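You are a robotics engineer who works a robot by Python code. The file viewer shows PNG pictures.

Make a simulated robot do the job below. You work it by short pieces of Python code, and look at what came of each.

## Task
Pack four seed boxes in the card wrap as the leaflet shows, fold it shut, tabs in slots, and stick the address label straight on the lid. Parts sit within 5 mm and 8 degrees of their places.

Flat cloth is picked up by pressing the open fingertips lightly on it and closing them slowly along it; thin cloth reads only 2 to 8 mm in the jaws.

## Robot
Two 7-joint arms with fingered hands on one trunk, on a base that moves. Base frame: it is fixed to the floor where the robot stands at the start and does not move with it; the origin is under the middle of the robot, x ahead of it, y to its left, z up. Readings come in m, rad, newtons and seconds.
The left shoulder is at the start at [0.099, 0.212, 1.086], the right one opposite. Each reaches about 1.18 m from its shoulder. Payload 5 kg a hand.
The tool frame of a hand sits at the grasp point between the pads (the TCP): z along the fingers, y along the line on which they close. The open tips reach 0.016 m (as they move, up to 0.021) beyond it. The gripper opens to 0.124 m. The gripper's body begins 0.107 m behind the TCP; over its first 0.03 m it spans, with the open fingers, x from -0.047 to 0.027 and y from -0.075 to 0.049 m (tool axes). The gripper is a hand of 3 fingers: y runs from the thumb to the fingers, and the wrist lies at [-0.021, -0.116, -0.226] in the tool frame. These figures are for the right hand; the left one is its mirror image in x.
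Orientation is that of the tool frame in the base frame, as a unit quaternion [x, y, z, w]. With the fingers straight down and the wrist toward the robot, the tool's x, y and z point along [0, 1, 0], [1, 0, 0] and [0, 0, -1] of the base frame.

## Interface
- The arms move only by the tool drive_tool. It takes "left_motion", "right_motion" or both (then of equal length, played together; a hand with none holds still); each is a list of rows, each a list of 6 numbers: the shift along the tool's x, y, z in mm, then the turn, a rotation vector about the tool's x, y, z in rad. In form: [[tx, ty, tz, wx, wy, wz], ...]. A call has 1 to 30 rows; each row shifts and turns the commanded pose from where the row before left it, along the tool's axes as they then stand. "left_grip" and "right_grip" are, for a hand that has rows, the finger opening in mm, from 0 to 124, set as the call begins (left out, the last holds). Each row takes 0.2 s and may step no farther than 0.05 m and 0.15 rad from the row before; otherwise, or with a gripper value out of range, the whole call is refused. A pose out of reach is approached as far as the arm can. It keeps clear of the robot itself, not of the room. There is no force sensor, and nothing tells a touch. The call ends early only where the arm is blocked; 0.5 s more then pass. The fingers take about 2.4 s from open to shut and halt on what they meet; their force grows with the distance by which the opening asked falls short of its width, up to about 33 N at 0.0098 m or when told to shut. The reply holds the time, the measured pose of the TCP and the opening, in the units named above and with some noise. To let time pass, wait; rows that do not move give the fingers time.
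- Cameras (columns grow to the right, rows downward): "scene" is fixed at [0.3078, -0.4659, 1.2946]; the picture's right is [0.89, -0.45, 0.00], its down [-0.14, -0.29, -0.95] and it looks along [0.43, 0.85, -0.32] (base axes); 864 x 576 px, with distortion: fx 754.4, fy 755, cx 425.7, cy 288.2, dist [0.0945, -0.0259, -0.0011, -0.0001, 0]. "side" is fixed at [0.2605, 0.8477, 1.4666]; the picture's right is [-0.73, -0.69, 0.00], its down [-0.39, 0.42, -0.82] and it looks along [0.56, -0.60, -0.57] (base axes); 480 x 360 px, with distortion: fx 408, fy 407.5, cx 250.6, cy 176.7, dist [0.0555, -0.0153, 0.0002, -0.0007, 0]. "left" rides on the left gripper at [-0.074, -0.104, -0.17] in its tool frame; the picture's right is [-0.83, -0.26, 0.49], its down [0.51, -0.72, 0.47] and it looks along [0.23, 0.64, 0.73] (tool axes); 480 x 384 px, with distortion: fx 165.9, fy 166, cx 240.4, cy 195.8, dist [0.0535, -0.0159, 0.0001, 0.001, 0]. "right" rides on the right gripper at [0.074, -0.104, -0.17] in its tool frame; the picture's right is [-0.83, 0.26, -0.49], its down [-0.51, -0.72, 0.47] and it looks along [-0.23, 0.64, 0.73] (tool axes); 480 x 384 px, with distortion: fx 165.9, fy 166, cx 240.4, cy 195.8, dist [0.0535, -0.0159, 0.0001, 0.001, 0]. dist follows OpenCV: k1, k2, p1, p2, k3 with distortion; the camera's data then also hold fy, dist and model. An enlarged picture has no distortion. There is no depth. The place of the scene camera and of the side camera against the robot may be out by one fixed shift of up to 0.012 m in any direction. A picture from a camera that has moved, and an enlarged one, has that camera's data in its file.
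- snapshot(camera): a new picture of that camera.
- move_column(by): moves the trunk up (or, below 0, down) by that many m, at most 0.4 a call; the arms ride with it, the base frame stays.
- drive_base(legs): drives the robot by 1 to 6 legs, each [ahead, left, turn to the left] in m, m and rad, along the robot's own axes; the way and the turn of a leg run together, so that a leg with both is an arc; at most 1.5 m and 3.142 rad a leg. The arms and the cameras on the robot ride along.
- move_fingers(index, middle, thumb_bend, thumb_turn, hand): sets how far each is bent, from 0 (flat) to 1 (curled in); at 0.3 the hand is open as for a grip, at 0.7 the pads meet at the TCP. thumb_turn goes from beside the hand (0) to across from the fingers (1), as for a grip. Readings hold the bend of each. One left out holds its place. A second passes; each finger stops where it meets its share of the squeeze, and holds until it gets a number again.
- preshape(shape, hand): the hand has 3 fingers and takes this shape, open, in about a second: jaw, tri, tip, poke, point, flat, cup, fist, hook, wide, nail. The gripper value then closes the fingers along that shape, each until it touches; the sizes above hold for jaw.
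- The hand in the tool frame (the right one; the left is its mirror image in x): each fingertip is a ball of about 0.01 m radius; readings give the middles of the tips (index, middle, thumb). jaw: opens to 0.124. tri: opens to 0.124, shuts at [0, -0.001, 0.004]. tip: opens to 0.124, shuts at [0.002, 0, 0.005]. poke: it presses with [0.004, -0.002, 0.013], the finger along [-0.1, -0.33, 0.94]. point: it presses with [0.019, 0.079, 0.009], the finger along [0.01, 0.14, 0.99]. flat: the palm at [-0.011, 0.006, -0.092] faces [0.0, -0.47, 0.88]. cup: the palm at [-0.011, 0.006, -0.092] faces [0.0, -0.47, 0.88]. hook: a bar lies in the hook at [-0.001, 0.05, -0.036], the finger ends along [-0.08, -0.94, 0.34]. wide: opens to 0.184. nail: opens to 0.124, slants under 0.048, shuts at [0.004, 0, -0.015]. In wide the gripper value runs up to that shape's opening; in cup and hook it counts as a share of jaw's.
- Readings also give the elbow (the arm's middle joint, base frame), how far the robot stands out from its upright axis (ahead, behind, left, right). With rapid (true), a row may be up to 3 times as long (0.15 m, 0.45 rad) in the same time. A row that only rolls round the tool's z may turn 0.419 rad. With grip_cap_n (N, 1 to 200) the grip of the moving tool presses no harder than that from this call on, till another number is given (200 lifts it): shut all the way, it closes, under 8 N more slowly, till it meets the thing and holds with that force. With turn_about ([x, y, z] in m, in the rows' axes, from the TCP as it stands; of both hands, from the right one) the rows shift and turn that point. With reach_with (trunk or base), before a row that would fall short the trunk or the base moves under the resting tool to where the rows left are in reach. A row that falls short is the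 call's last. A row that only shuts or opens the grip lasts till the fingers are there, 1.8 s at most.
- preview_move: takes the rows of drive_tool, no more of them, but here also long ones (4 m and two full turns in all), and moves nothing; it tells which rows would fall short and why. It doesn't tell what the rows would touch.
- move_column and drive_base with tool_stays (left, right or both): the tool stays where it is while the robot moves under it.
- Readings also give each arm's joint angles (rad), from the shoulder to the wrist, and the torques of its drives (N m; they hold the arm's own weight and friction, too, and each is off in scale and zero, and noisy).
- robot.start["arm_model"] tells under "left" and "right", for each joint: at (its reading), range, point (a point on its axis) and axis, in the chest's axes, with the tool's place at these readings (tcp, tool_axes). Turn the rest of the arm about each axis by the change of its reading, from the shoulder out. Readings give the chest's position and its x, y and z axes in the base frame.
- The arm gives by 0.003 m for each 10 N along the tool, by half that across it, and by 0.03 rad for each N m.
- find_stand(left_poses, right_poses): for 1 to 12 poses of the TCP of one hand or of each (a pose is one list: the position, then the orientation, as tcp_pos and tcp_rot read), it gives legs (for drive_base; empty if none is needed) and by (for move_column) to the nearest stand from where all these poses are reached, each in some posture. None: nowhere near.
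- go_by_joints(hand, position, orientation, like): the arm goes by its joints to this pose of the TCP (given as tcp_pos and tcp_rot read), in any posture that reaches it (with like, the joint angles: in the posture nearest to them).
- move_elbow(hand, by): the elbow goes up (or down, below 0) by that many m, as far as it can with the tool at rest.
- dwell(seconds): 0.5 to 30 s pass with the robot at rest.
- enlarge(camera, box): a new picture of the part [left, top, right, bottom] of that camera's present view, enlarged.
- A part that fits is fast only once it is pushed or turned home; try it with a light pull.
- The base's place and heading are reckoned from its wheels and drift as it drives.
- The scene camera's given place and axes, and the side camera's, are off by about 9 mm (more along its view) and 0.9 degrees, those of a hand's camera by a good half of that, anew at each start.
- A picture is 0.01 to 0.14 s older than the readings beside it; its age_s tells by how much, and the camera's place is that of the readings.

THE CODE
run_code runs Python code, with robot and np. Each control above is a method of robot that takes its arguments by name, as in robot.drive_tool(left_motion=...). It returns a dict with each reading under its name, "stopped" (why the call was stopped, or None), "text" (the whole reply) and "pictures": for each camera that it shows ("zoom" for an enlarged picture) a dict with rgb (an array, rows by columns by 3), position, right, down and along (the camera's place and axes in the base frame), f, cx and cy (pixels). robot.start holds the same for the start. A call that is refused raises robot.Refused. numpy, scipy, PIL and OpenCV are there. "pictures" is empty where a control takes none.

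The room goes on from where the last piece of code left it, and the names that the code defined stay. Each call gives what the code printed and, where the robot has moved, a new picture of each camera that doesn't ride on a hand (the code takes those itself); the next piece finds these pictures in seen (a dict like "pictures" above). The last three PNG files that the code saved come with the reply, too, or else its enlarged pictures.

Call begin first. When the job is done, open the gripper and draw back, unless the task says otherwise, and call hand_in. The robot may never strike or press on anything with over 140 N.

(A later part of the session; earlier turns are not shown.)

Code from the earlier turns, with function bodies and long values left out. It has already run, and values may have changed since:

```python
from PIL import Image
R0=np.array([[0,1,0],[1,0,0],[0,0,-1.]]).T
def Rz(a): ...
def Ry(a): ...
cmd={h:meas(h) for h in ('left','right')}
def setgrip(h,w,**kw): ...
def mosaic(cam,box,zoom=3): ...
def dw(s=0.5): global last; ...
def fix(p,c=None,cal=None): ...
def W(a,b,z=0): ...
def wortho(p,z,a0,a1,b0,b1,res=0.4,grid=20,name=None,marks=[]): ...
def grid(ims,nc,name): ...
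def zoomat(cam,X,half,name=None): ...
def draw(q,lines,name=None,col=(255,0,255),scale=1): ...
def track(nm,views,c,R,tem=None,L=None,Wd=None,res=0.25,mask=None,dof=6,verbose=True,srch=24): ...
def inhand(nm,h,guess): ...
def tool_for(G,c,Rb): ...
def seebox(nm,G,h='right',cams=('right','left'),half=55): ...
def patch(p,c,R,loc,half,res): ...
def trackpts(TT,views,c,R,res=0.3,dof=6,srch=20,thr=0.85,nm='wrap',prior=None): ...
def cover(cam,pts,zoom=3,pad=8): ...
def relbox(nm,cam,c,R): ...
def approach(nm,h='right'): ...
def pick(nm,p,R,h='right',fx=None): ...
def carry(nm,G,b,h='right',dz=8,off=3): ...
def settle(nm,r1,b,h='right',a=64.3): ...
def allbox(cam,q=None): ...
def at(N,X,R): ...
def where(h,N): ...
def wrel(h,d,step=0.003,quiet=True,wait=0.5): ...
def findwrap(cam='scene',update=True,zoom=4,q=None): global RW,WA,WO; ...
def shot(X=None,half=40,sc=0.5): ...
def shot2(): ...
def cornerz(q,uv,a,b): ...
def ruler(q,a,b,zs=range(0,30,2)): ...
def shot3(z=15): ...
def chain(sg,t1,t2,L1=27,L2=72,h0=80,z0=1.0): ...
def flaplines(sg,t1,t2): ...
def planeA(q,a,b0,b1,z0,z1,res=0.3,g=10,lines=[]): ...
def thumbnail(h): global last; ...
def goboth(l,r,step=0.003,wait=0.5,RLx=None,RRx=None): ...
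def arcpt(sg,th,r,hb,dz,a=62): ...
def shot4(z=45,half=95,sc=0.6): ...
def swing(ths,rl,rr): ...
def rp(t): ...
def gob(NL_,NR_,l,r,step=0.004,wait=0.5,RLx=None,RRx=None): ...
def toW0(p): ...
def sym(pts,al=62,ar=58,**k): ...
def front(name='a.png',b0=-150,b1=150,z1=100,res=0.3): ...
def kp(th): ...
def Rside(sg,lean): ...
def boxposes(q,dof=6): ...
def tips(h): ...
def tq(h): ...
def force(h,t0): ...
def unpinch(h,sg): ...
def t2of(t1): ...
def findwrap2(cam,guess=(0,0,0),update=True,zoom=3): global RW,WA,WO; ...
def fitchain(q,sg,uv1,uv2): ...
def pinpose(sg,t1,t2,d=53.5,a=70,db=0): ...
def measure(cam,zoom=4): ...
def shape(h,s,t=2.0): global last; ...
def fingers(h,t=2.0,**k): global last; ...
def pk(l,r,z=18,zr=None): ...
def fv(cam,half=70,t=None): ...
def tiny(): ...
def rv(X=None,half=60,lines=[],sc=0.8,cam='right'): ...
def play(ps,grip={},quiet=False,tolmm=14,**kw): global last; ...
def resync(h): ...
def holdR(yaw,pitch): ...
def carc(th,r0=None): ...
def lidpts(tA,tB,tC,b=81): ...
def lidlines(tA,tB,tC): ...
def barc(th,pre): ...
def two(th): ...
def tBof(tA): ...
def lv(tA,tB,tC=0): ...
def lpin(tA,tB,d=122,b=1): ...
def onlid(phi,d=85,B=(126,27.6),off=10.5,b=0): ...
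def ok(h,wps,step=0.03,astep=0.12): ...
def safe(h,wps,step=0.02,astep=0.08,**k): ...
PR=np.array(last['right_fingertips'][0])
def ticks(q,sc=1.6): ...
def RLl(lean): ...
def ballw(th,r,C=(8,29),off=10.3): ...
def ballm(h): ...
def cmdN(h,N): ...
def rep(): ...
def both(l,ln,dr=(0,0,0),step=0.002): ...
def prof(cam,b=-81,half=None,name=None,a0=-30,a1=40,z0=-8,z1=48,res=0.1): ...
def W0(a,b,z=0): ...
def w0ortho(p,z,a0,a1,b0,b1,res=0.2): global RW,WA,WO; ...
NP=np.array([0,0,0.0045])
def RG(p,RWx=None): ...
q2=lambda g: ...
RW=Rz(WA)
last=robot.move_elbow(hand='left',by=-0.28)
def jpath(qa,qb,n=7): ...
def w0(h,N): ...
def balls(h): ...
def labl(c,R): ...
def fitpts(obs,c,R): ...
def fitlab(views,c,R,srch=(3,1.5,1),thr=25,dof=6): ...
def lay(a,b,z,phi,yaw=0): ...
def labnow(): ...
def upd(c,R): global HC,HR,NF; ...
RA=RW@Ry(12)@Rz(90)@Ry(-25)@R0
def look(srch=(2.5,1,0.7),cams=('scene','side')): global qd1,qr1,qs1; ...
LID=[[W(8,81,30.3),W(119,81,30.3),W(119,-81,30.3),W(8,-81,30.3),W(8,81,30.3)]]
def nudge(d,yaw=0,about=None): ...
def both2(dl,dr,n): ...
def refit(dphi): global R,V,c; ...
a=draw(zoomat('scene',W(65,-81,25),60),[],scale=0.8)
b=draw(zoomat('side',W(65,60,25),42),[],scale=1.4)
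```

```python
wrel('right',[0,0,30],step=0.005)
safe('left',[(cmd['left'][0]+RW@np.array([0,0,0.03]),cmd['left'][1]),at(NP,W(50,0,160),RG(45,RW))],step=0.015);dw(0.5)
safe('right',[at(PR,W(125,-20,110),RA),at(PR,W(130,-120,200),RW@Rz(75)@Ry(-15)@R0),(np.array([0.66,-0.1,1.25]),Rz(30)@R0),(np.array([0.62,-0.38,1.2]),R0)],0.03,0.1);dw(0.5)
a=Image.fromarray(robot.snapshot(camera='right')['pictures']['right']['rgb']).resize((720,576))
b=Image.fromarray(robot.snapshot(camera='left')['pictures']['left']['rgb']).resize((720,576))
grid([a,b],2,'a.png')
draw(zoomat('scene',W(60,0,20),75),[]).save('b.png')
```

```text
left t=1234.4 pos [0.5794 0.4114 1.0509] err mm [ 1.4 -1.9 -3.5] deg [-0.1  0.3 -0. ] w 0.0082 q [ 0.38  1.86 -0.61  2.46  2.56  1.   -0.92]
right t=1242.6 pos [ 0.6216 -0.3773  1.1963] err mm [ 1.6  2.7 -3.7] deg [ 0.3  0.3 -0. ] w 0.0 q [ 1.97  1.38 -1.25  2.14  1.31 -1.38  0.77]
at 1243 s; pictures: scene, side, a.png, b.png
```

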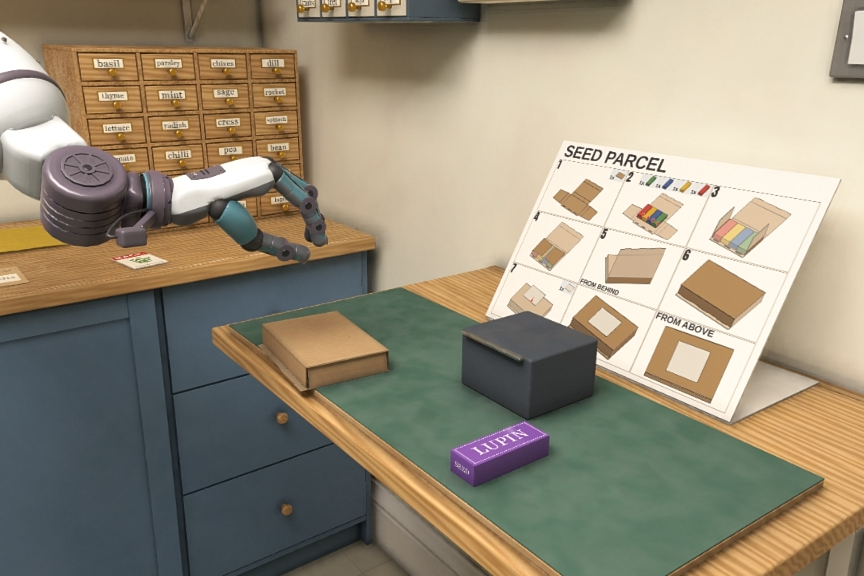

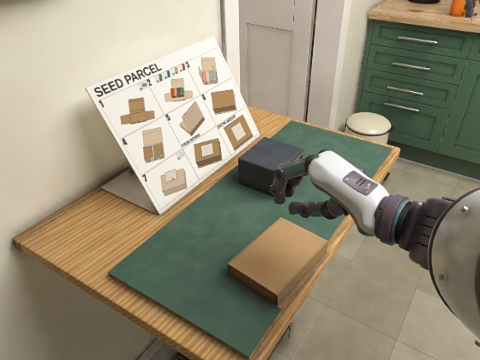

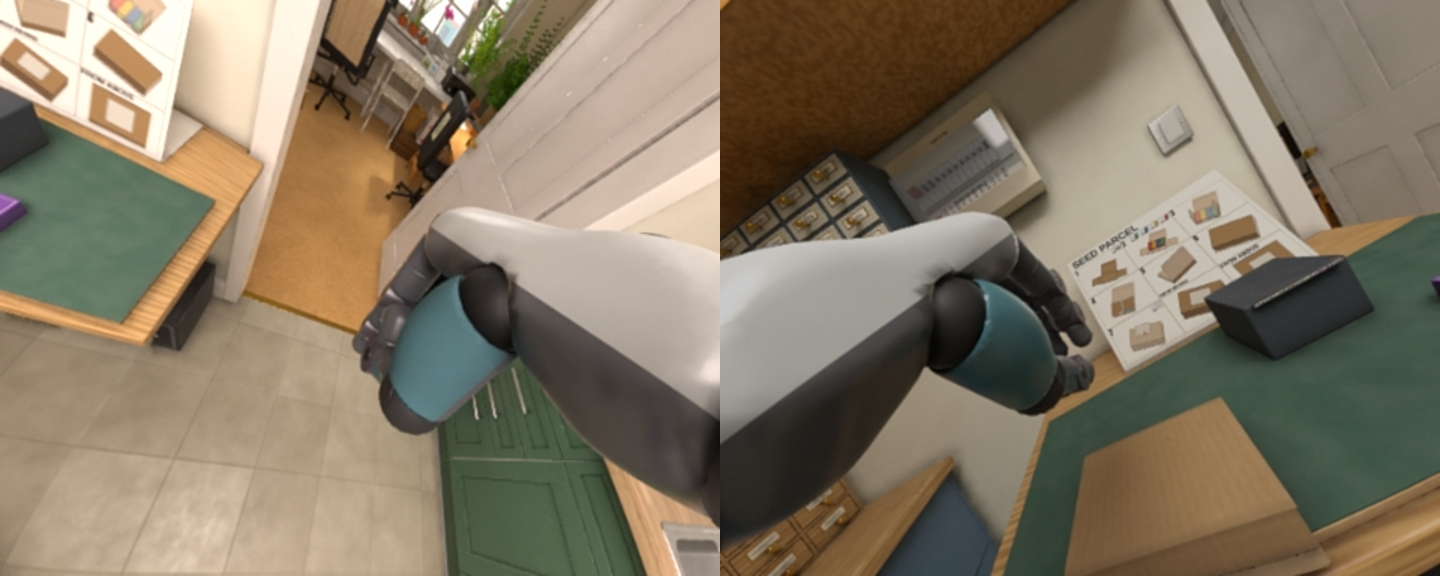

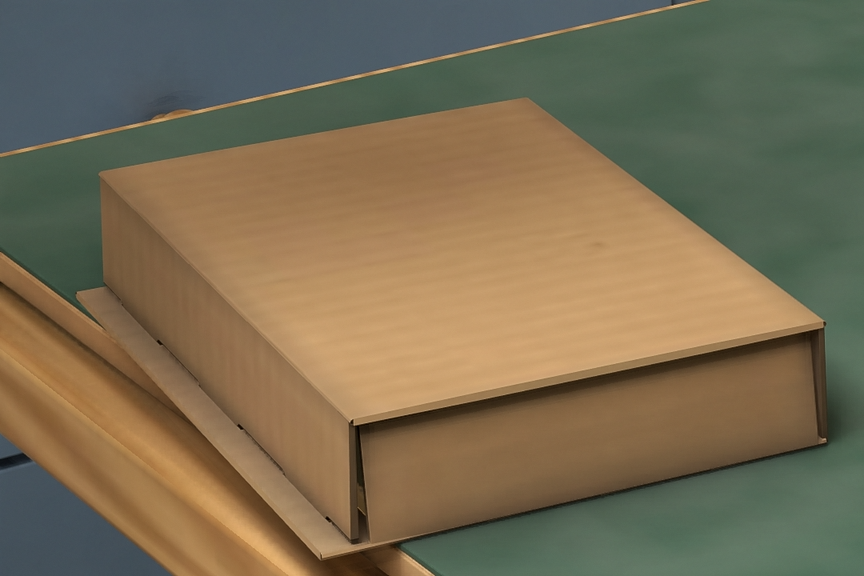

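```python
safe('right',[(np.array([0.55,-0.15,1.15]),Rz(50)@R0),(np.array([0.45,0.05,1.0]),Rz(90)@Ry(15)@R0)],0.03,0.1);dw(0.6)
q=fix(mosaic('right',[0,0,480,384],2.5),'right');draw(q,[]).save('a.png');print(q['rgb'].shape)
```

```text
right t=1247.1 pos [0.4528 0.0482 1.0005] err mm [ 2.8 -1.8  0.5] deg [0.2 0.3 0.5] w 0.0 q [ 1.81  0.59 -1.51  2.24  1.44 -1.24  0.07]
(990, 1238, 3)
at 1248 s; pictures: scene, side, a.png
```

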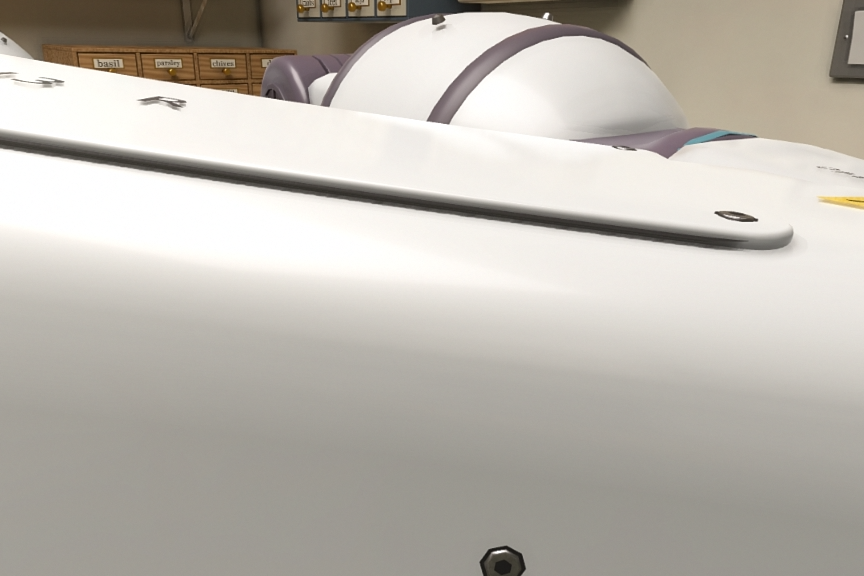

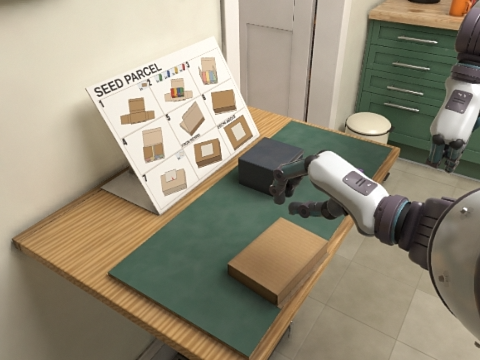

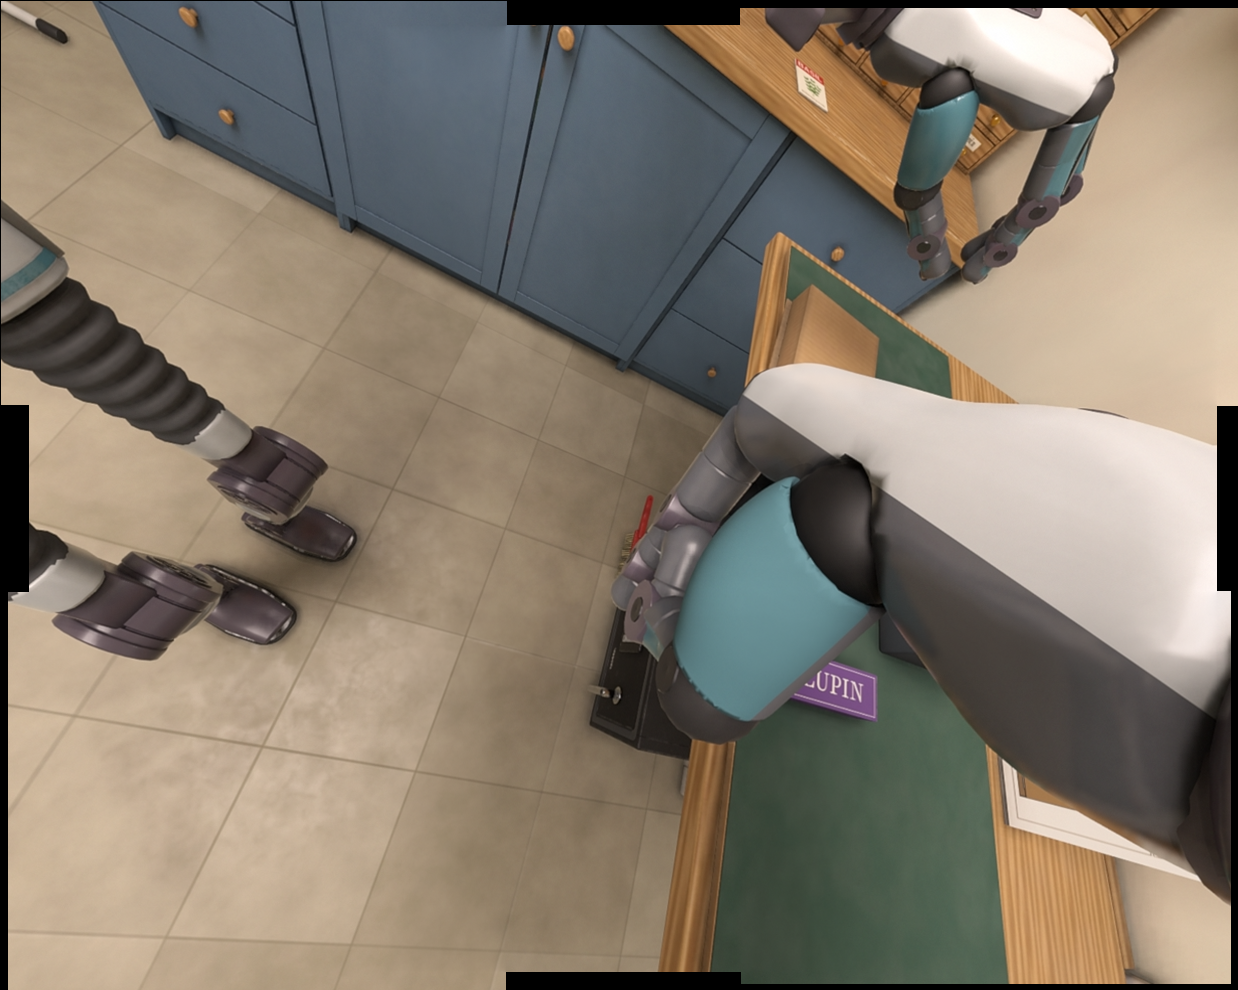

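```python
safe('right',[(np.array([0.42,0.08,0.68]),Rz(60)@R0)],0.03,0.1);dw(0.6)
q=fix(mosaic('right',[0,0,480,384],2),'right');draw(q,[]).save('a.png')
safe('right',[(np.array([0.40,0.18,0.78]),Rz(100)@R0),(np.array([0.36,0.22,0.80]),Rz(125)@R0)],0.03,0.1);dw(0.6)
q=fix(mosaic('right',[0,0,480,384],2),'right');draw(q,[]).save('b.png')
```

```text
right t=1250.4 pos [0.4194 0.0792 0.682 ] err mm [-0.6 -0.8  2. ] deg [-0.1  0.5  0.1] w 0.0 q [ 1.18  0.63 -1.65  2.08  0.37 -0.89  0.64]
right t=1254.1 pos [0.3595 0.2197 0.8026] err mm [-0.5 -0.3  2.6] deg [-0.1  0.2  0.2] w 0.0 q [ 1.69  0.22 -1.88  1.94  1.51 -0.75 -0.55]
at 1255 s; pictures: scene, side, a.png, b.png
```

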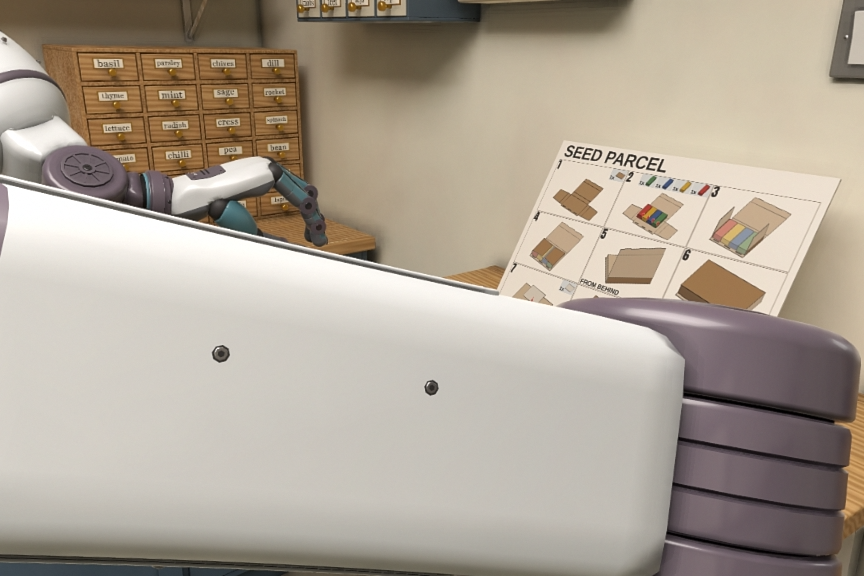

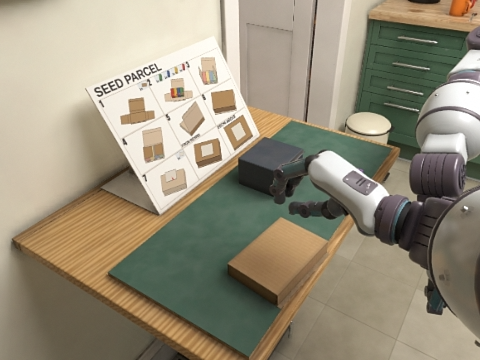

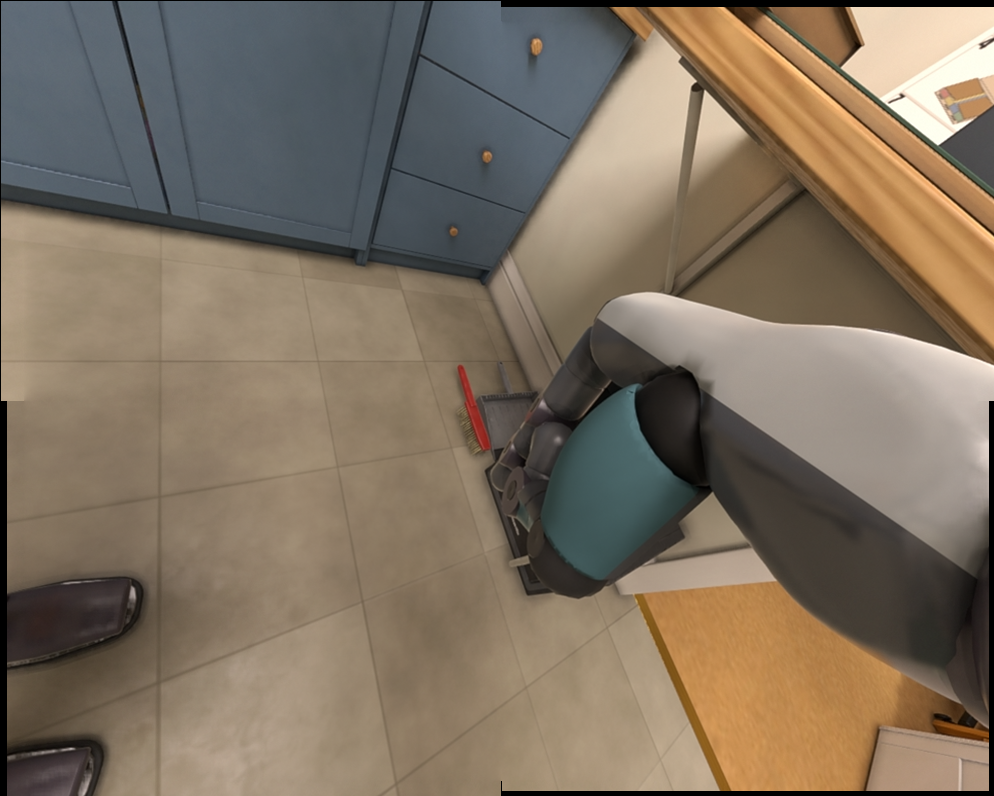

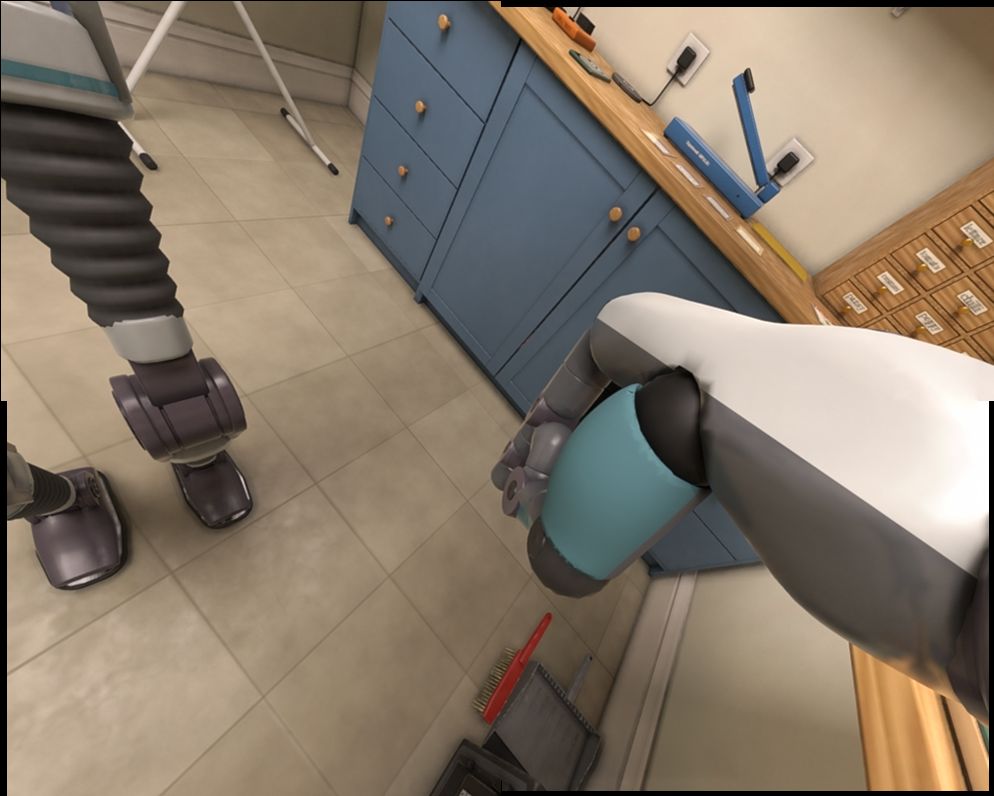

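```python
safe('right',[(np.array([0.42,0.08,0.9]),Rz(90)@R0),(np.array([0.48,0.0,1.12]),Rz(60)@R0),(np.array([0.62,-0.1,1.2]),Rz(40)@R0),(np.array([0.62,-0.36,1.2]),Rz(10)@R0)],0.03,0.1);dw(0.6)
resync('right');resync('left')
qS=zoomat('scene',W(60,0,20),80);qD=zoomat('side',W(60,0,20),70)
grid([wortho(x,30.3,-10,135,-95,95,0.27,10) for x in (qS,qD)],2,'a.png')
prof('scene').save('b.png')
```

```text
right t=1262.3 pos [ 0.6213 -0.3564  1.2003] err mm [1.3 3.6 0.3] deg [0.1 0.5 0.3] w 0.0 q [ 2.12  1.38 -1.43  2.13  1.4  -1.27  0.61]
resync right [ 1.  -1.7 -2.6]
resync left [-0.1  2.2  0.5]
at 1264 s; pictures: scene, side, a.png, b.png
```

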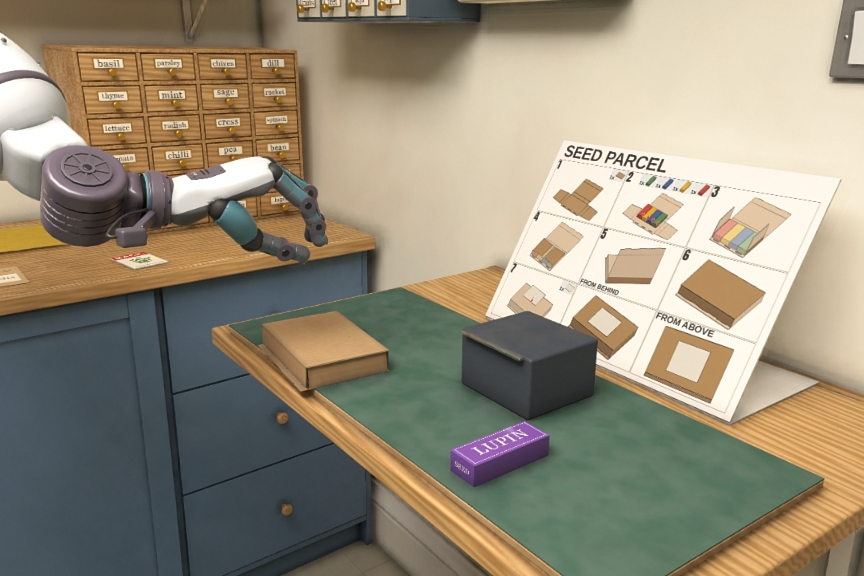

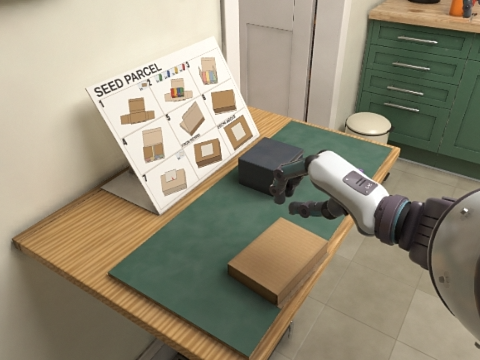

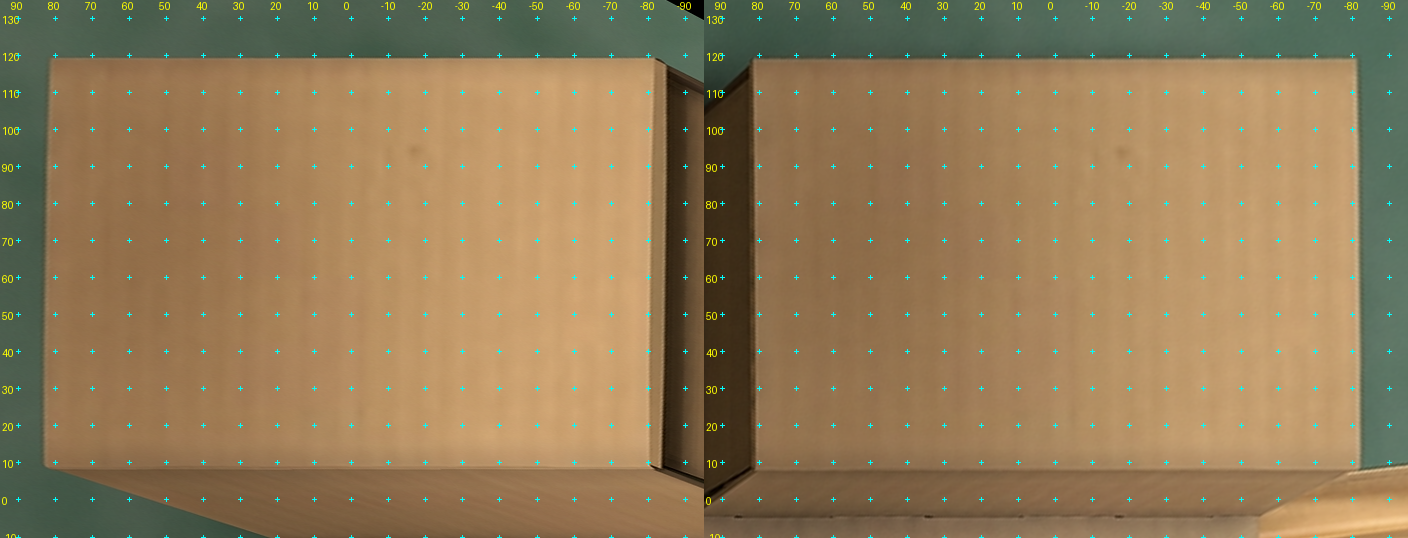

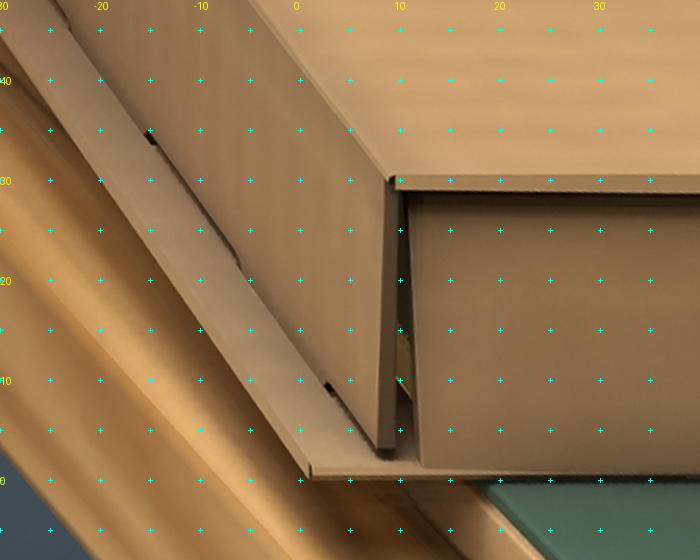

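```python
setgrip('left',37,grip_cap_n=20);dw(1.2);print(tips('left'))
NT=np.array([0.0004,-0.029,0.0035])
def TH(a,z,p=45,b=0): return at(NT,W(a,b,z),RG(p,RW))
print(ok('left',[TH(-15,80),TH(-15,18),TH(0,18),TH(0,50),TH(-40,50,30)])[:300])
safe('left',[TH(-10,100),TH(-14,50),TH(-12,19)],step=0.012);dw(0.7);resync('left')
print(where('left',NT))
a=draw(zoomat('scene',W(10,0,35),75),balls('left'),scale=0.8)
safe('right',[(np.array([0.66,-0.1,1.22]),Rz(30)@R0),at(PR,W(130,-120,200),RW@Rz(75)@Ry(-15)@R0),at(PR,W(128,-20,110),RA)],0.03,0.1);resync('right')
safe('right',[at(PR,W(123,0,60),RA)],0.01);resync('right')
safe('right',[at(PR,W(122.5,0,45),RA)],0.005);dw(0.6);print(where('right',PR))
b=rv(W(60,0,30),90,LID,1.2,'right')
grid([a,b],2,'a.png')
```

```text
left t=1265.1 pos [0.5792 0.411  1.0516] err mm [ 0.1 -2.2 -0.5] deg [0. 0. 0.] w 0.0376 q [ 0.35  1.83 -0.61  2.45  2.54  1.   -0.94]
[[-8.7, 27.7, 5.2], [16.7, 28.1, 4.3], [1.2, -28.8, 3.0]]
every row is in reach
left t=1269.2 pos [0.5377 0.4099 0.934 ] err mm [ 0.3 -0.4  0.8] deg [-0.  -0.1 -0.1] w 0.0377 q [ 0.25  1.62 -0.75  2.36  2.26  1.08 -0.93]
resync left [-0.4  0.2 -0.6]
[-11.8  -0.5  20.3]
right t=1276.6 pos [0.6683 0.3949 1.001 ] err mm [ 3.3 -0.9 -1.8] deg [ 0.2 -0.1 -0. ] w 0.0 q [ 1.58  0.01 -1.29  1.2   1.9  -0.84 -0.68]
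resync right [0.6 1.3 2.9]
right t=1278.9 pos [0.658  0.4162 0.9523] err mm [-0.8  0.8 -0.5] deg [-0.3  0.   0.1] w 0.0 q [ 1.54 -0.03 -1.34  1.14  1.92 -0.8  -0.74]
resync right [ 0.6 -1.2  0.5]
right t=1280.6 pos [0.6578 0.4154 0.9373] err mm [-0.5  0.  -0.5] deg [ 0.2  0.3 -0.2] w 0.0 q [ 1.56 -0.03 -1.39  1.12  2.   -0.76 -0.79]
[122.1   0.   44.7]
at 1281 s; pictures: scene, side, a.png
```

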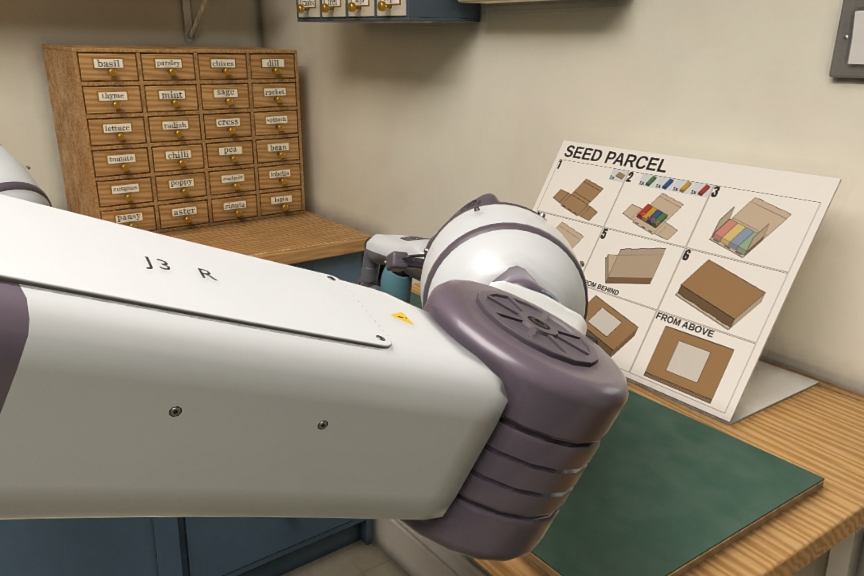

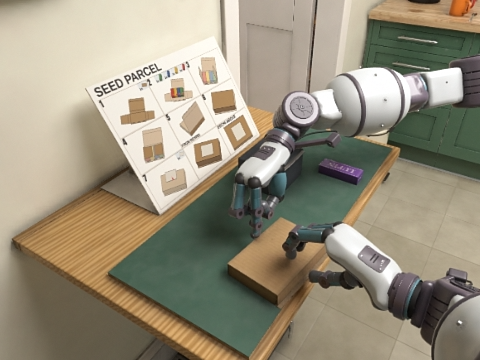

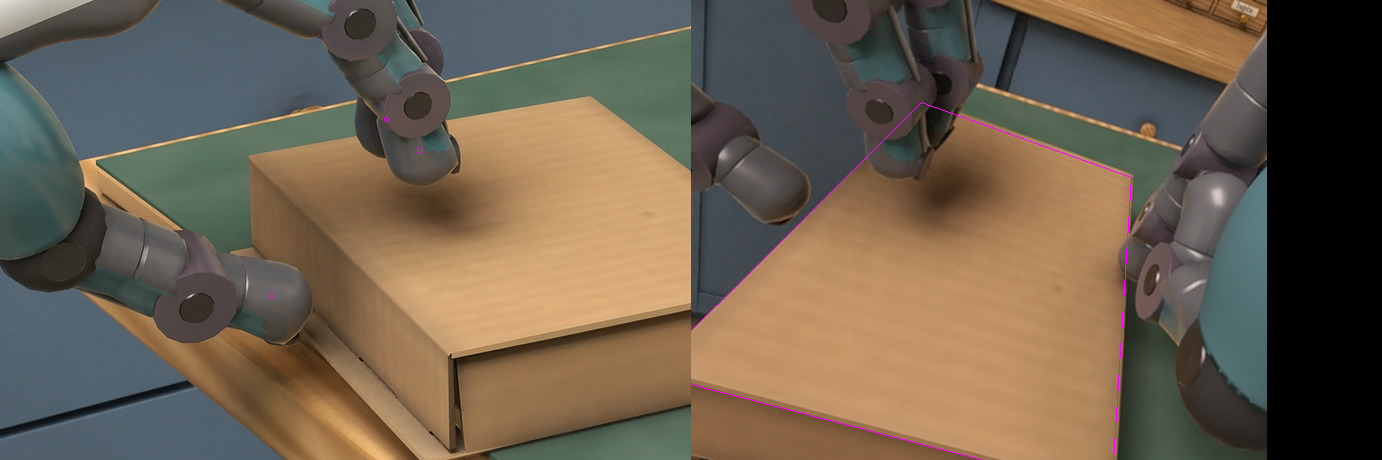

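```python
print(last['right_elbow'])
wrel('right',[0,0,10],step=0.005)
last=robot.move_elbow(hand='right',by=-0.12);print(last['stopped'],last['right_elbow'],last['right_joint angles'])
resync('right')
safe('right',[at(PR,W(122.5,0,44),RA)],0.004);dw(0.6)
ts=[]
for i in range(3): dw(0.5);ts.append(tq('right'))
t0r=np.mean(ts,0);print(where('right',PR))
for i in range(12):
    wrel('right',[0,0,-1.4])
    f=force('right',t0r);print(where('right',PR),f)
    if f[2]>11.5: break
prof('scene').save('a.png')
```

```text
[0.4955, -0.1653, 1.11]
None [0.4128, -0.0813, 0.9966] [1.21, -0.225, -0.73, 1.129, 1.283, -1.203, -0.74]
resync right [-1.1  1.1 -1.8]
right t=1286.3 pos [0.6598 0.4156 0.9364] err mm [ 1.5  0.2 -0.4] deg [ 0.1  0.1 -0.1] w 0.0 q [ 1.24 -0.19 -0.81  1.11  1.37 -1.14 -0.74]
[124.    0.3  43.7]
[124.4  -0.5  41.7] [-1.3  0.2  0.2]
[124.   -0.5  40.9] [ 0.2  1.6 -0.7]
[122.4  -1.2  39.4] [-0.7  0.2  0.6]
[122.9  -0.8  39.4] [-1.7 -0.5  2.5]
[122.6  -0.7  39.8] [-0.5  2.5  1.8]
[122.8  -1.3  39.1] [-1.3  3.7  2.3]
[122.7  -2.   38. ] [-3.8 -0.1  5.3]
[122.4  -2.1  38.1] [-2.8  0.9  8. ]
[121.9  -0.4  39.2] [-3.8  1.   9.2]
[121.7  -0.4  38.5] [-3.3  1.5  9.6]
[122.   -2.4  37.5] [-4.7 -0.6 11.9]
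at 1301 s; pictures: scene, side, a.png
```

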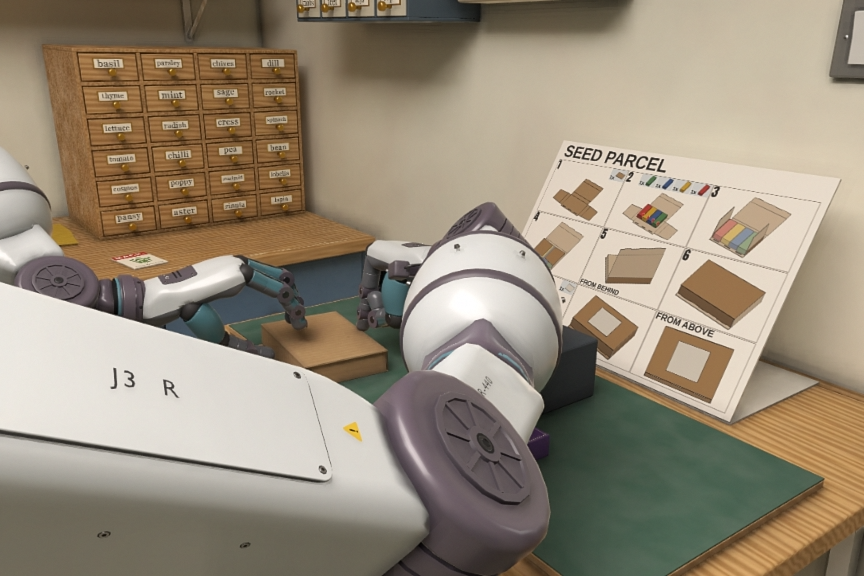

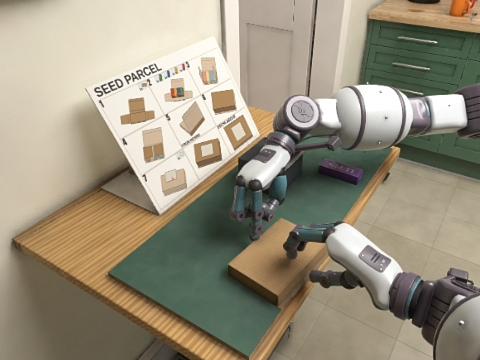

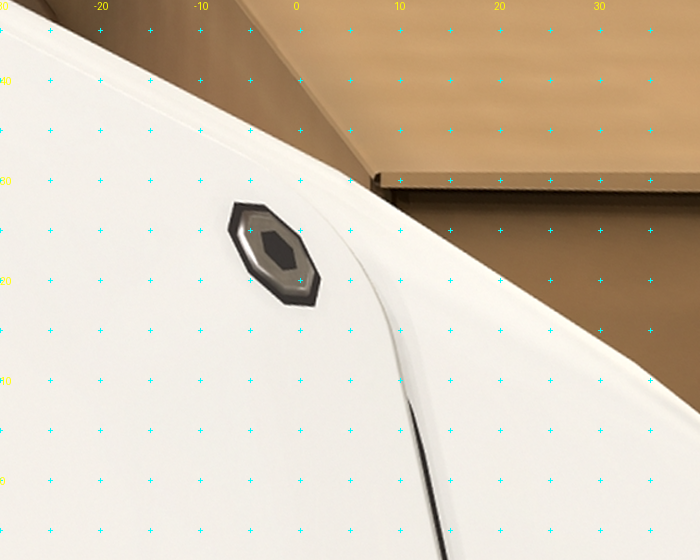

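```python
safe('left',[TH(-9,17)],step=0.002);dw(0.6)
ts=[]
for i in range(3): dw(0.5);ts.append(tq('left'))
t0l=np.mean(ts,0);print(where('left',NT))
for i in range(9):
    wrel('left',[1.2,0,0]);f=force('left',t0l);print(where('left',NT),f,tips('left')[2],force('right',t0r))
    if f[0]<-6.5: break
def tri3():
    return grid([draw(zoomat('side',W(20,20,25),50),[],scale=1.4),rv(W(8,-40,20),50,[],1.4,'left'),rv(W(20,-60,25),60,[],1.4,'right'),draw(zoomat('scene',W(40,0,40),80),[],scale=0.78)],2,'a.png')
tri3()
```

```text
left t=1303.0 pos [0.5414 0.4123 0.9325] err mm [1.  1.8 1.3] deg [ 0.  -0.1  0.1] w 0.0377 q [ 0.26  1.62 -0.74  2.35  2.26  1.06 -0.93]
[-7.9  1.7 18.3]
[-8.5  1.5 17.6] [ 1.4  0.2 -1. ] [1.2, -28.8, 3.0] [-4.4  1.3 10.3]
[-7.   1.6 18.5] [ 0.4  0.3 -0.3] [1.2, -28.8, 3.0] [-3.6  2.6  9.5]
[-6.1  1.  16.1] [ 2.2 -0.9 -1.8] [1.2, -28.8, 3.0] [-4.4  0.6 10.7]
[-5.7  1.4 17.5] [ 0.4 -0.4 -0.4] [1.2, -28.8, 3.0] [-5.1  0.8 10.4]
[-5.4  1.  17.5] [ 1.1 -0.1 -1.6] [1.2, -28.8, 3.0] [-4.5  0.8 10.3]
[-2.7 -0.2 18. ] [-0.8 -0.6 -0.3] [-0.9, -30.3, 2.9] [-4.5  0.8 10.8]
[-2.4 -0.1 17.9] [-5.3  1.6  2.6] [0.0, -29.4, 3.6] [-3.7  1.5 10.6]
[-0.1  0.9 17.2] [-1.7 -1.3 -1.5] [-0.1, -29.5, 4.1] [-3.6  0.8 10.6]
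[ 2.1  0.3 18.2] [-4.7 -0.6 -0.2] [0.2, -29.5, 3.1] [-3.2  0.6 10.7]
at 1315 s; pictures: scene, side, a.png
```

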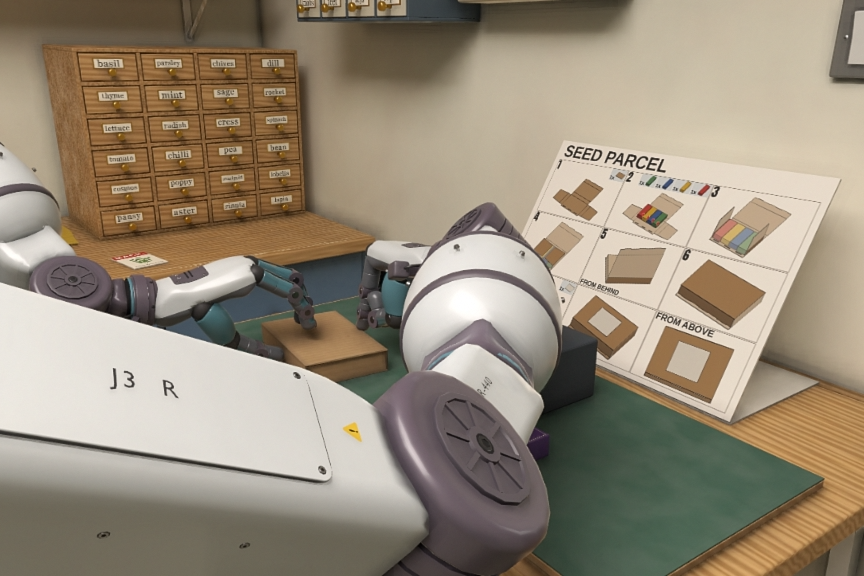

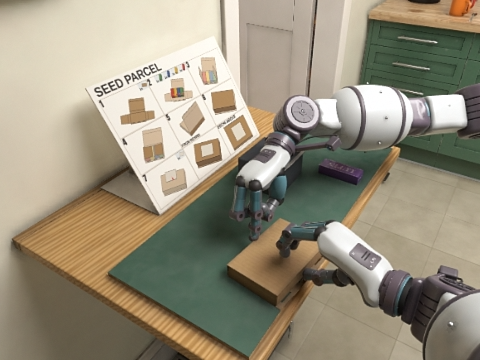

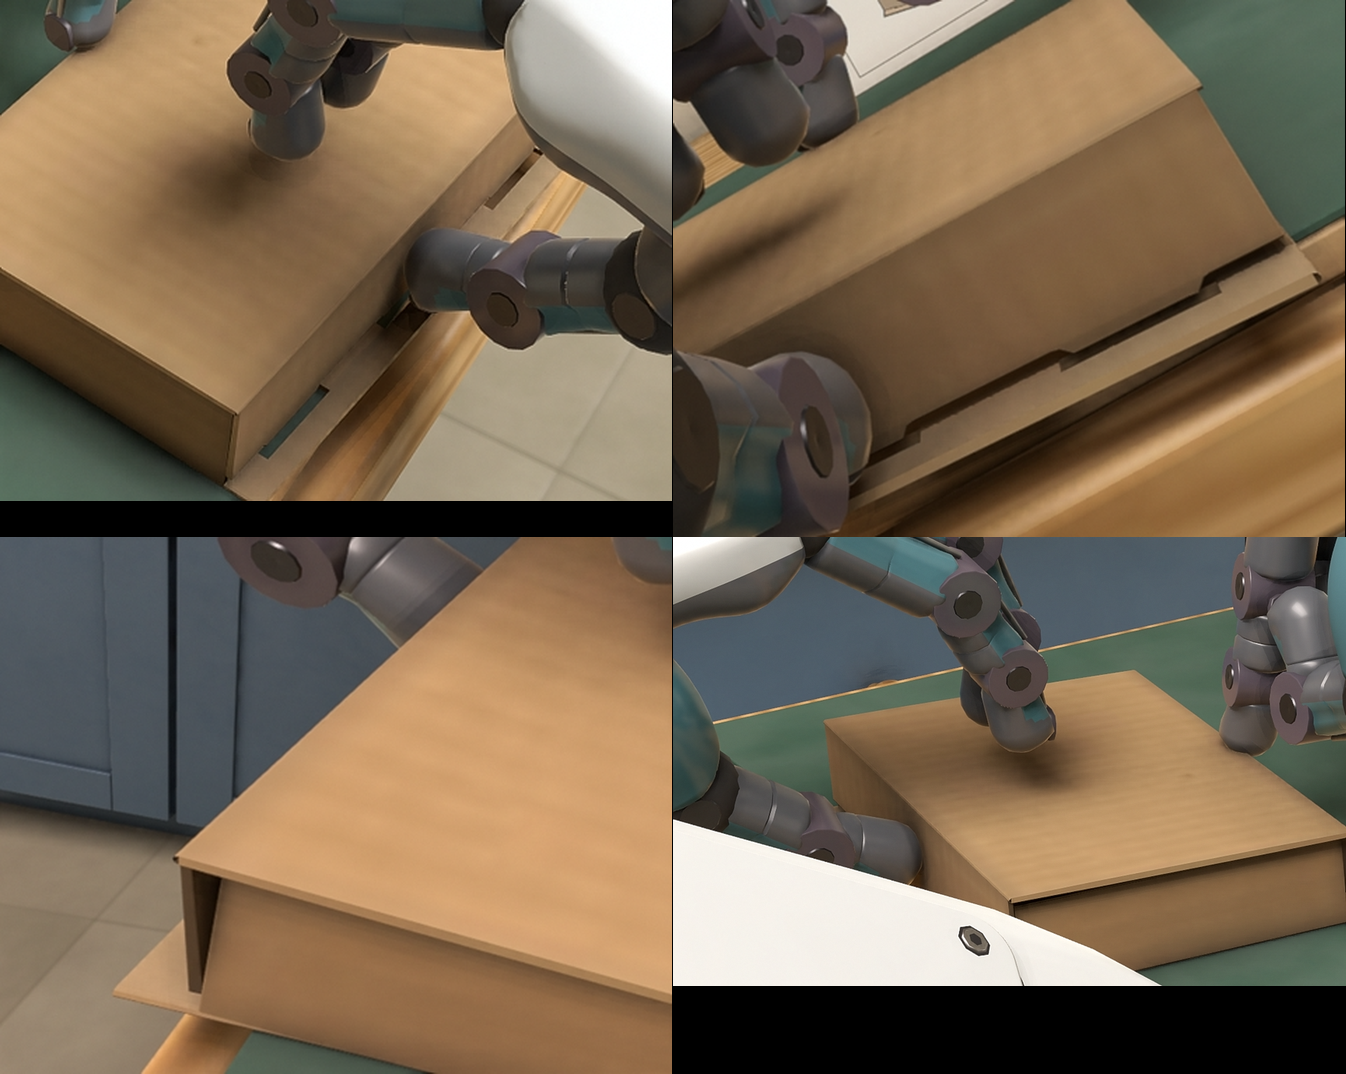

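```python
print(cmdN('left',NT))
safe('left',[TH(1,27),TH(-2,35),TH(-8,42)],step=0.002,quiet=True);dw(0.6);print(where('left',NT),force('left',t0l),force('right',t0r))
tri3()
```

```text
[ 1.8 -0.  17. ]
[-9.   0.3 42.7] [-0.9  0.3  0.5] [-4.5  0.7 10.7]
at 1320 s; pictures: scene, side, a.png
```

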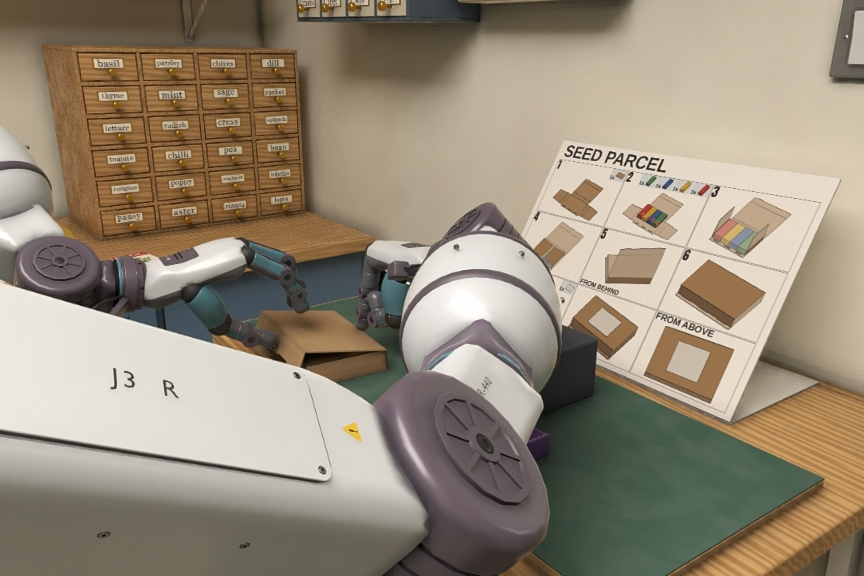

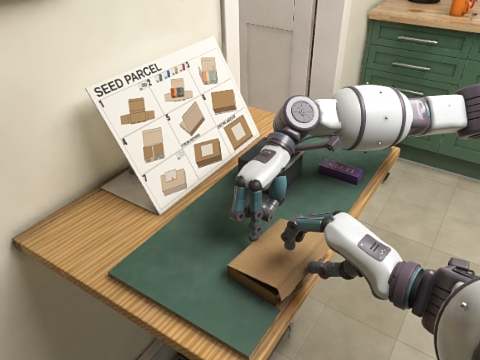

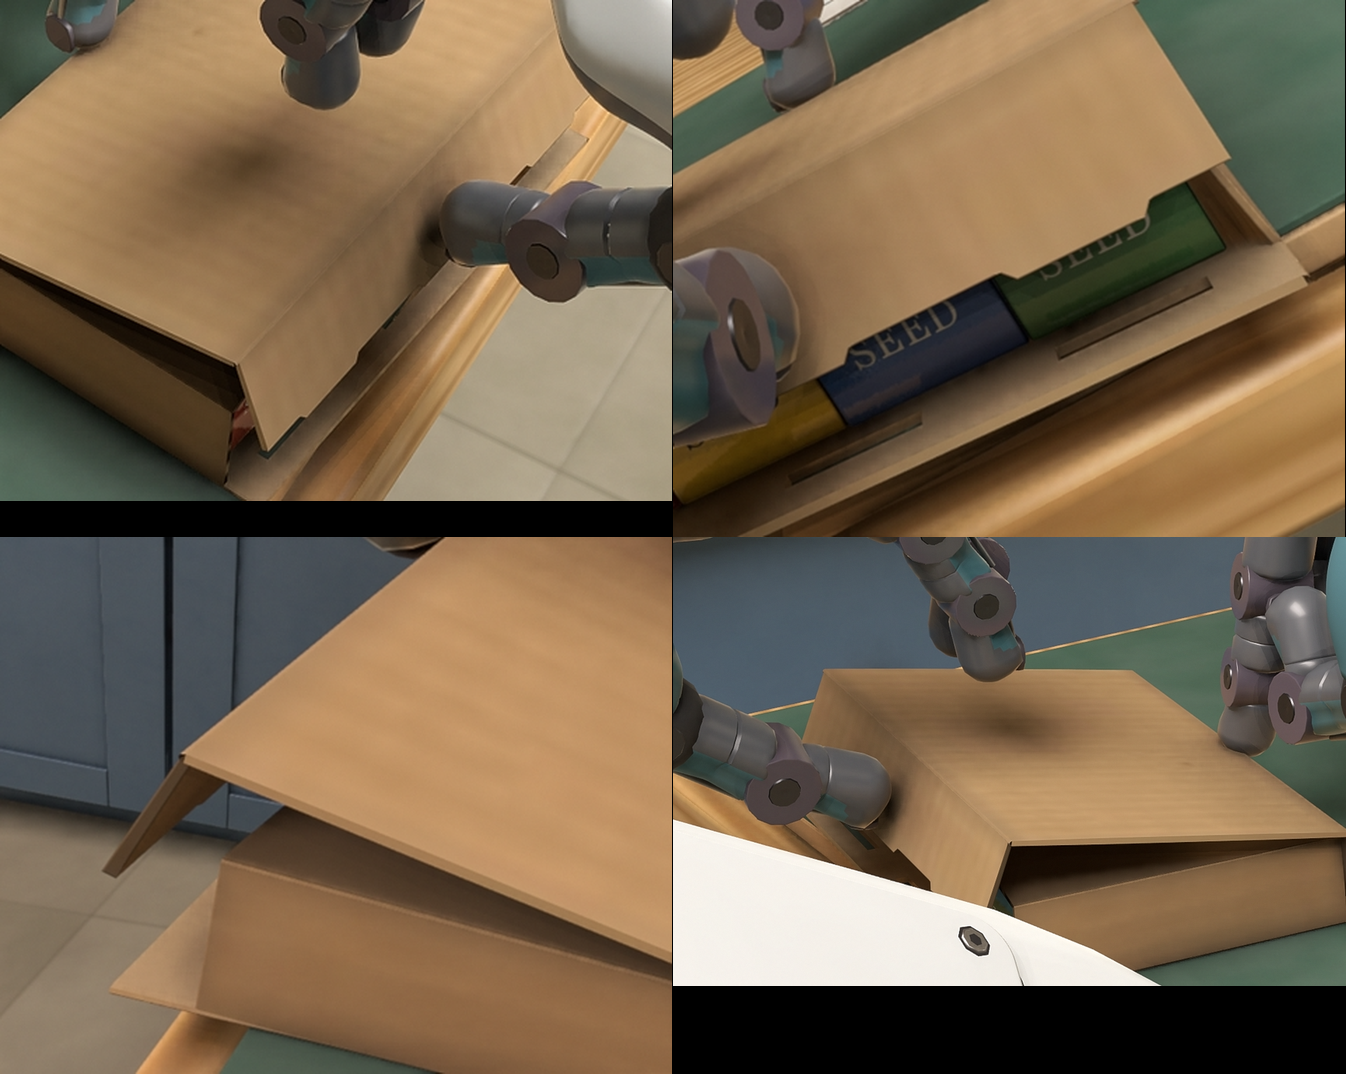

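```python
safe('left',[TH(-12,55),TH(-25,65,40),TH(-45,60,30)],step=0.004,quiet=True);dw(1.0);print(where('left',NT),last['left_joint angles'],force('right',t0r))
tri3()
```

```text
[-47.    2.   60.3] [0.208, 1.662, -0.866, 2.388, 1.936, 1.36, -0.791] [-3.4  3.   8.9]
at 1324 s; pictures: scene, side, a.png
```

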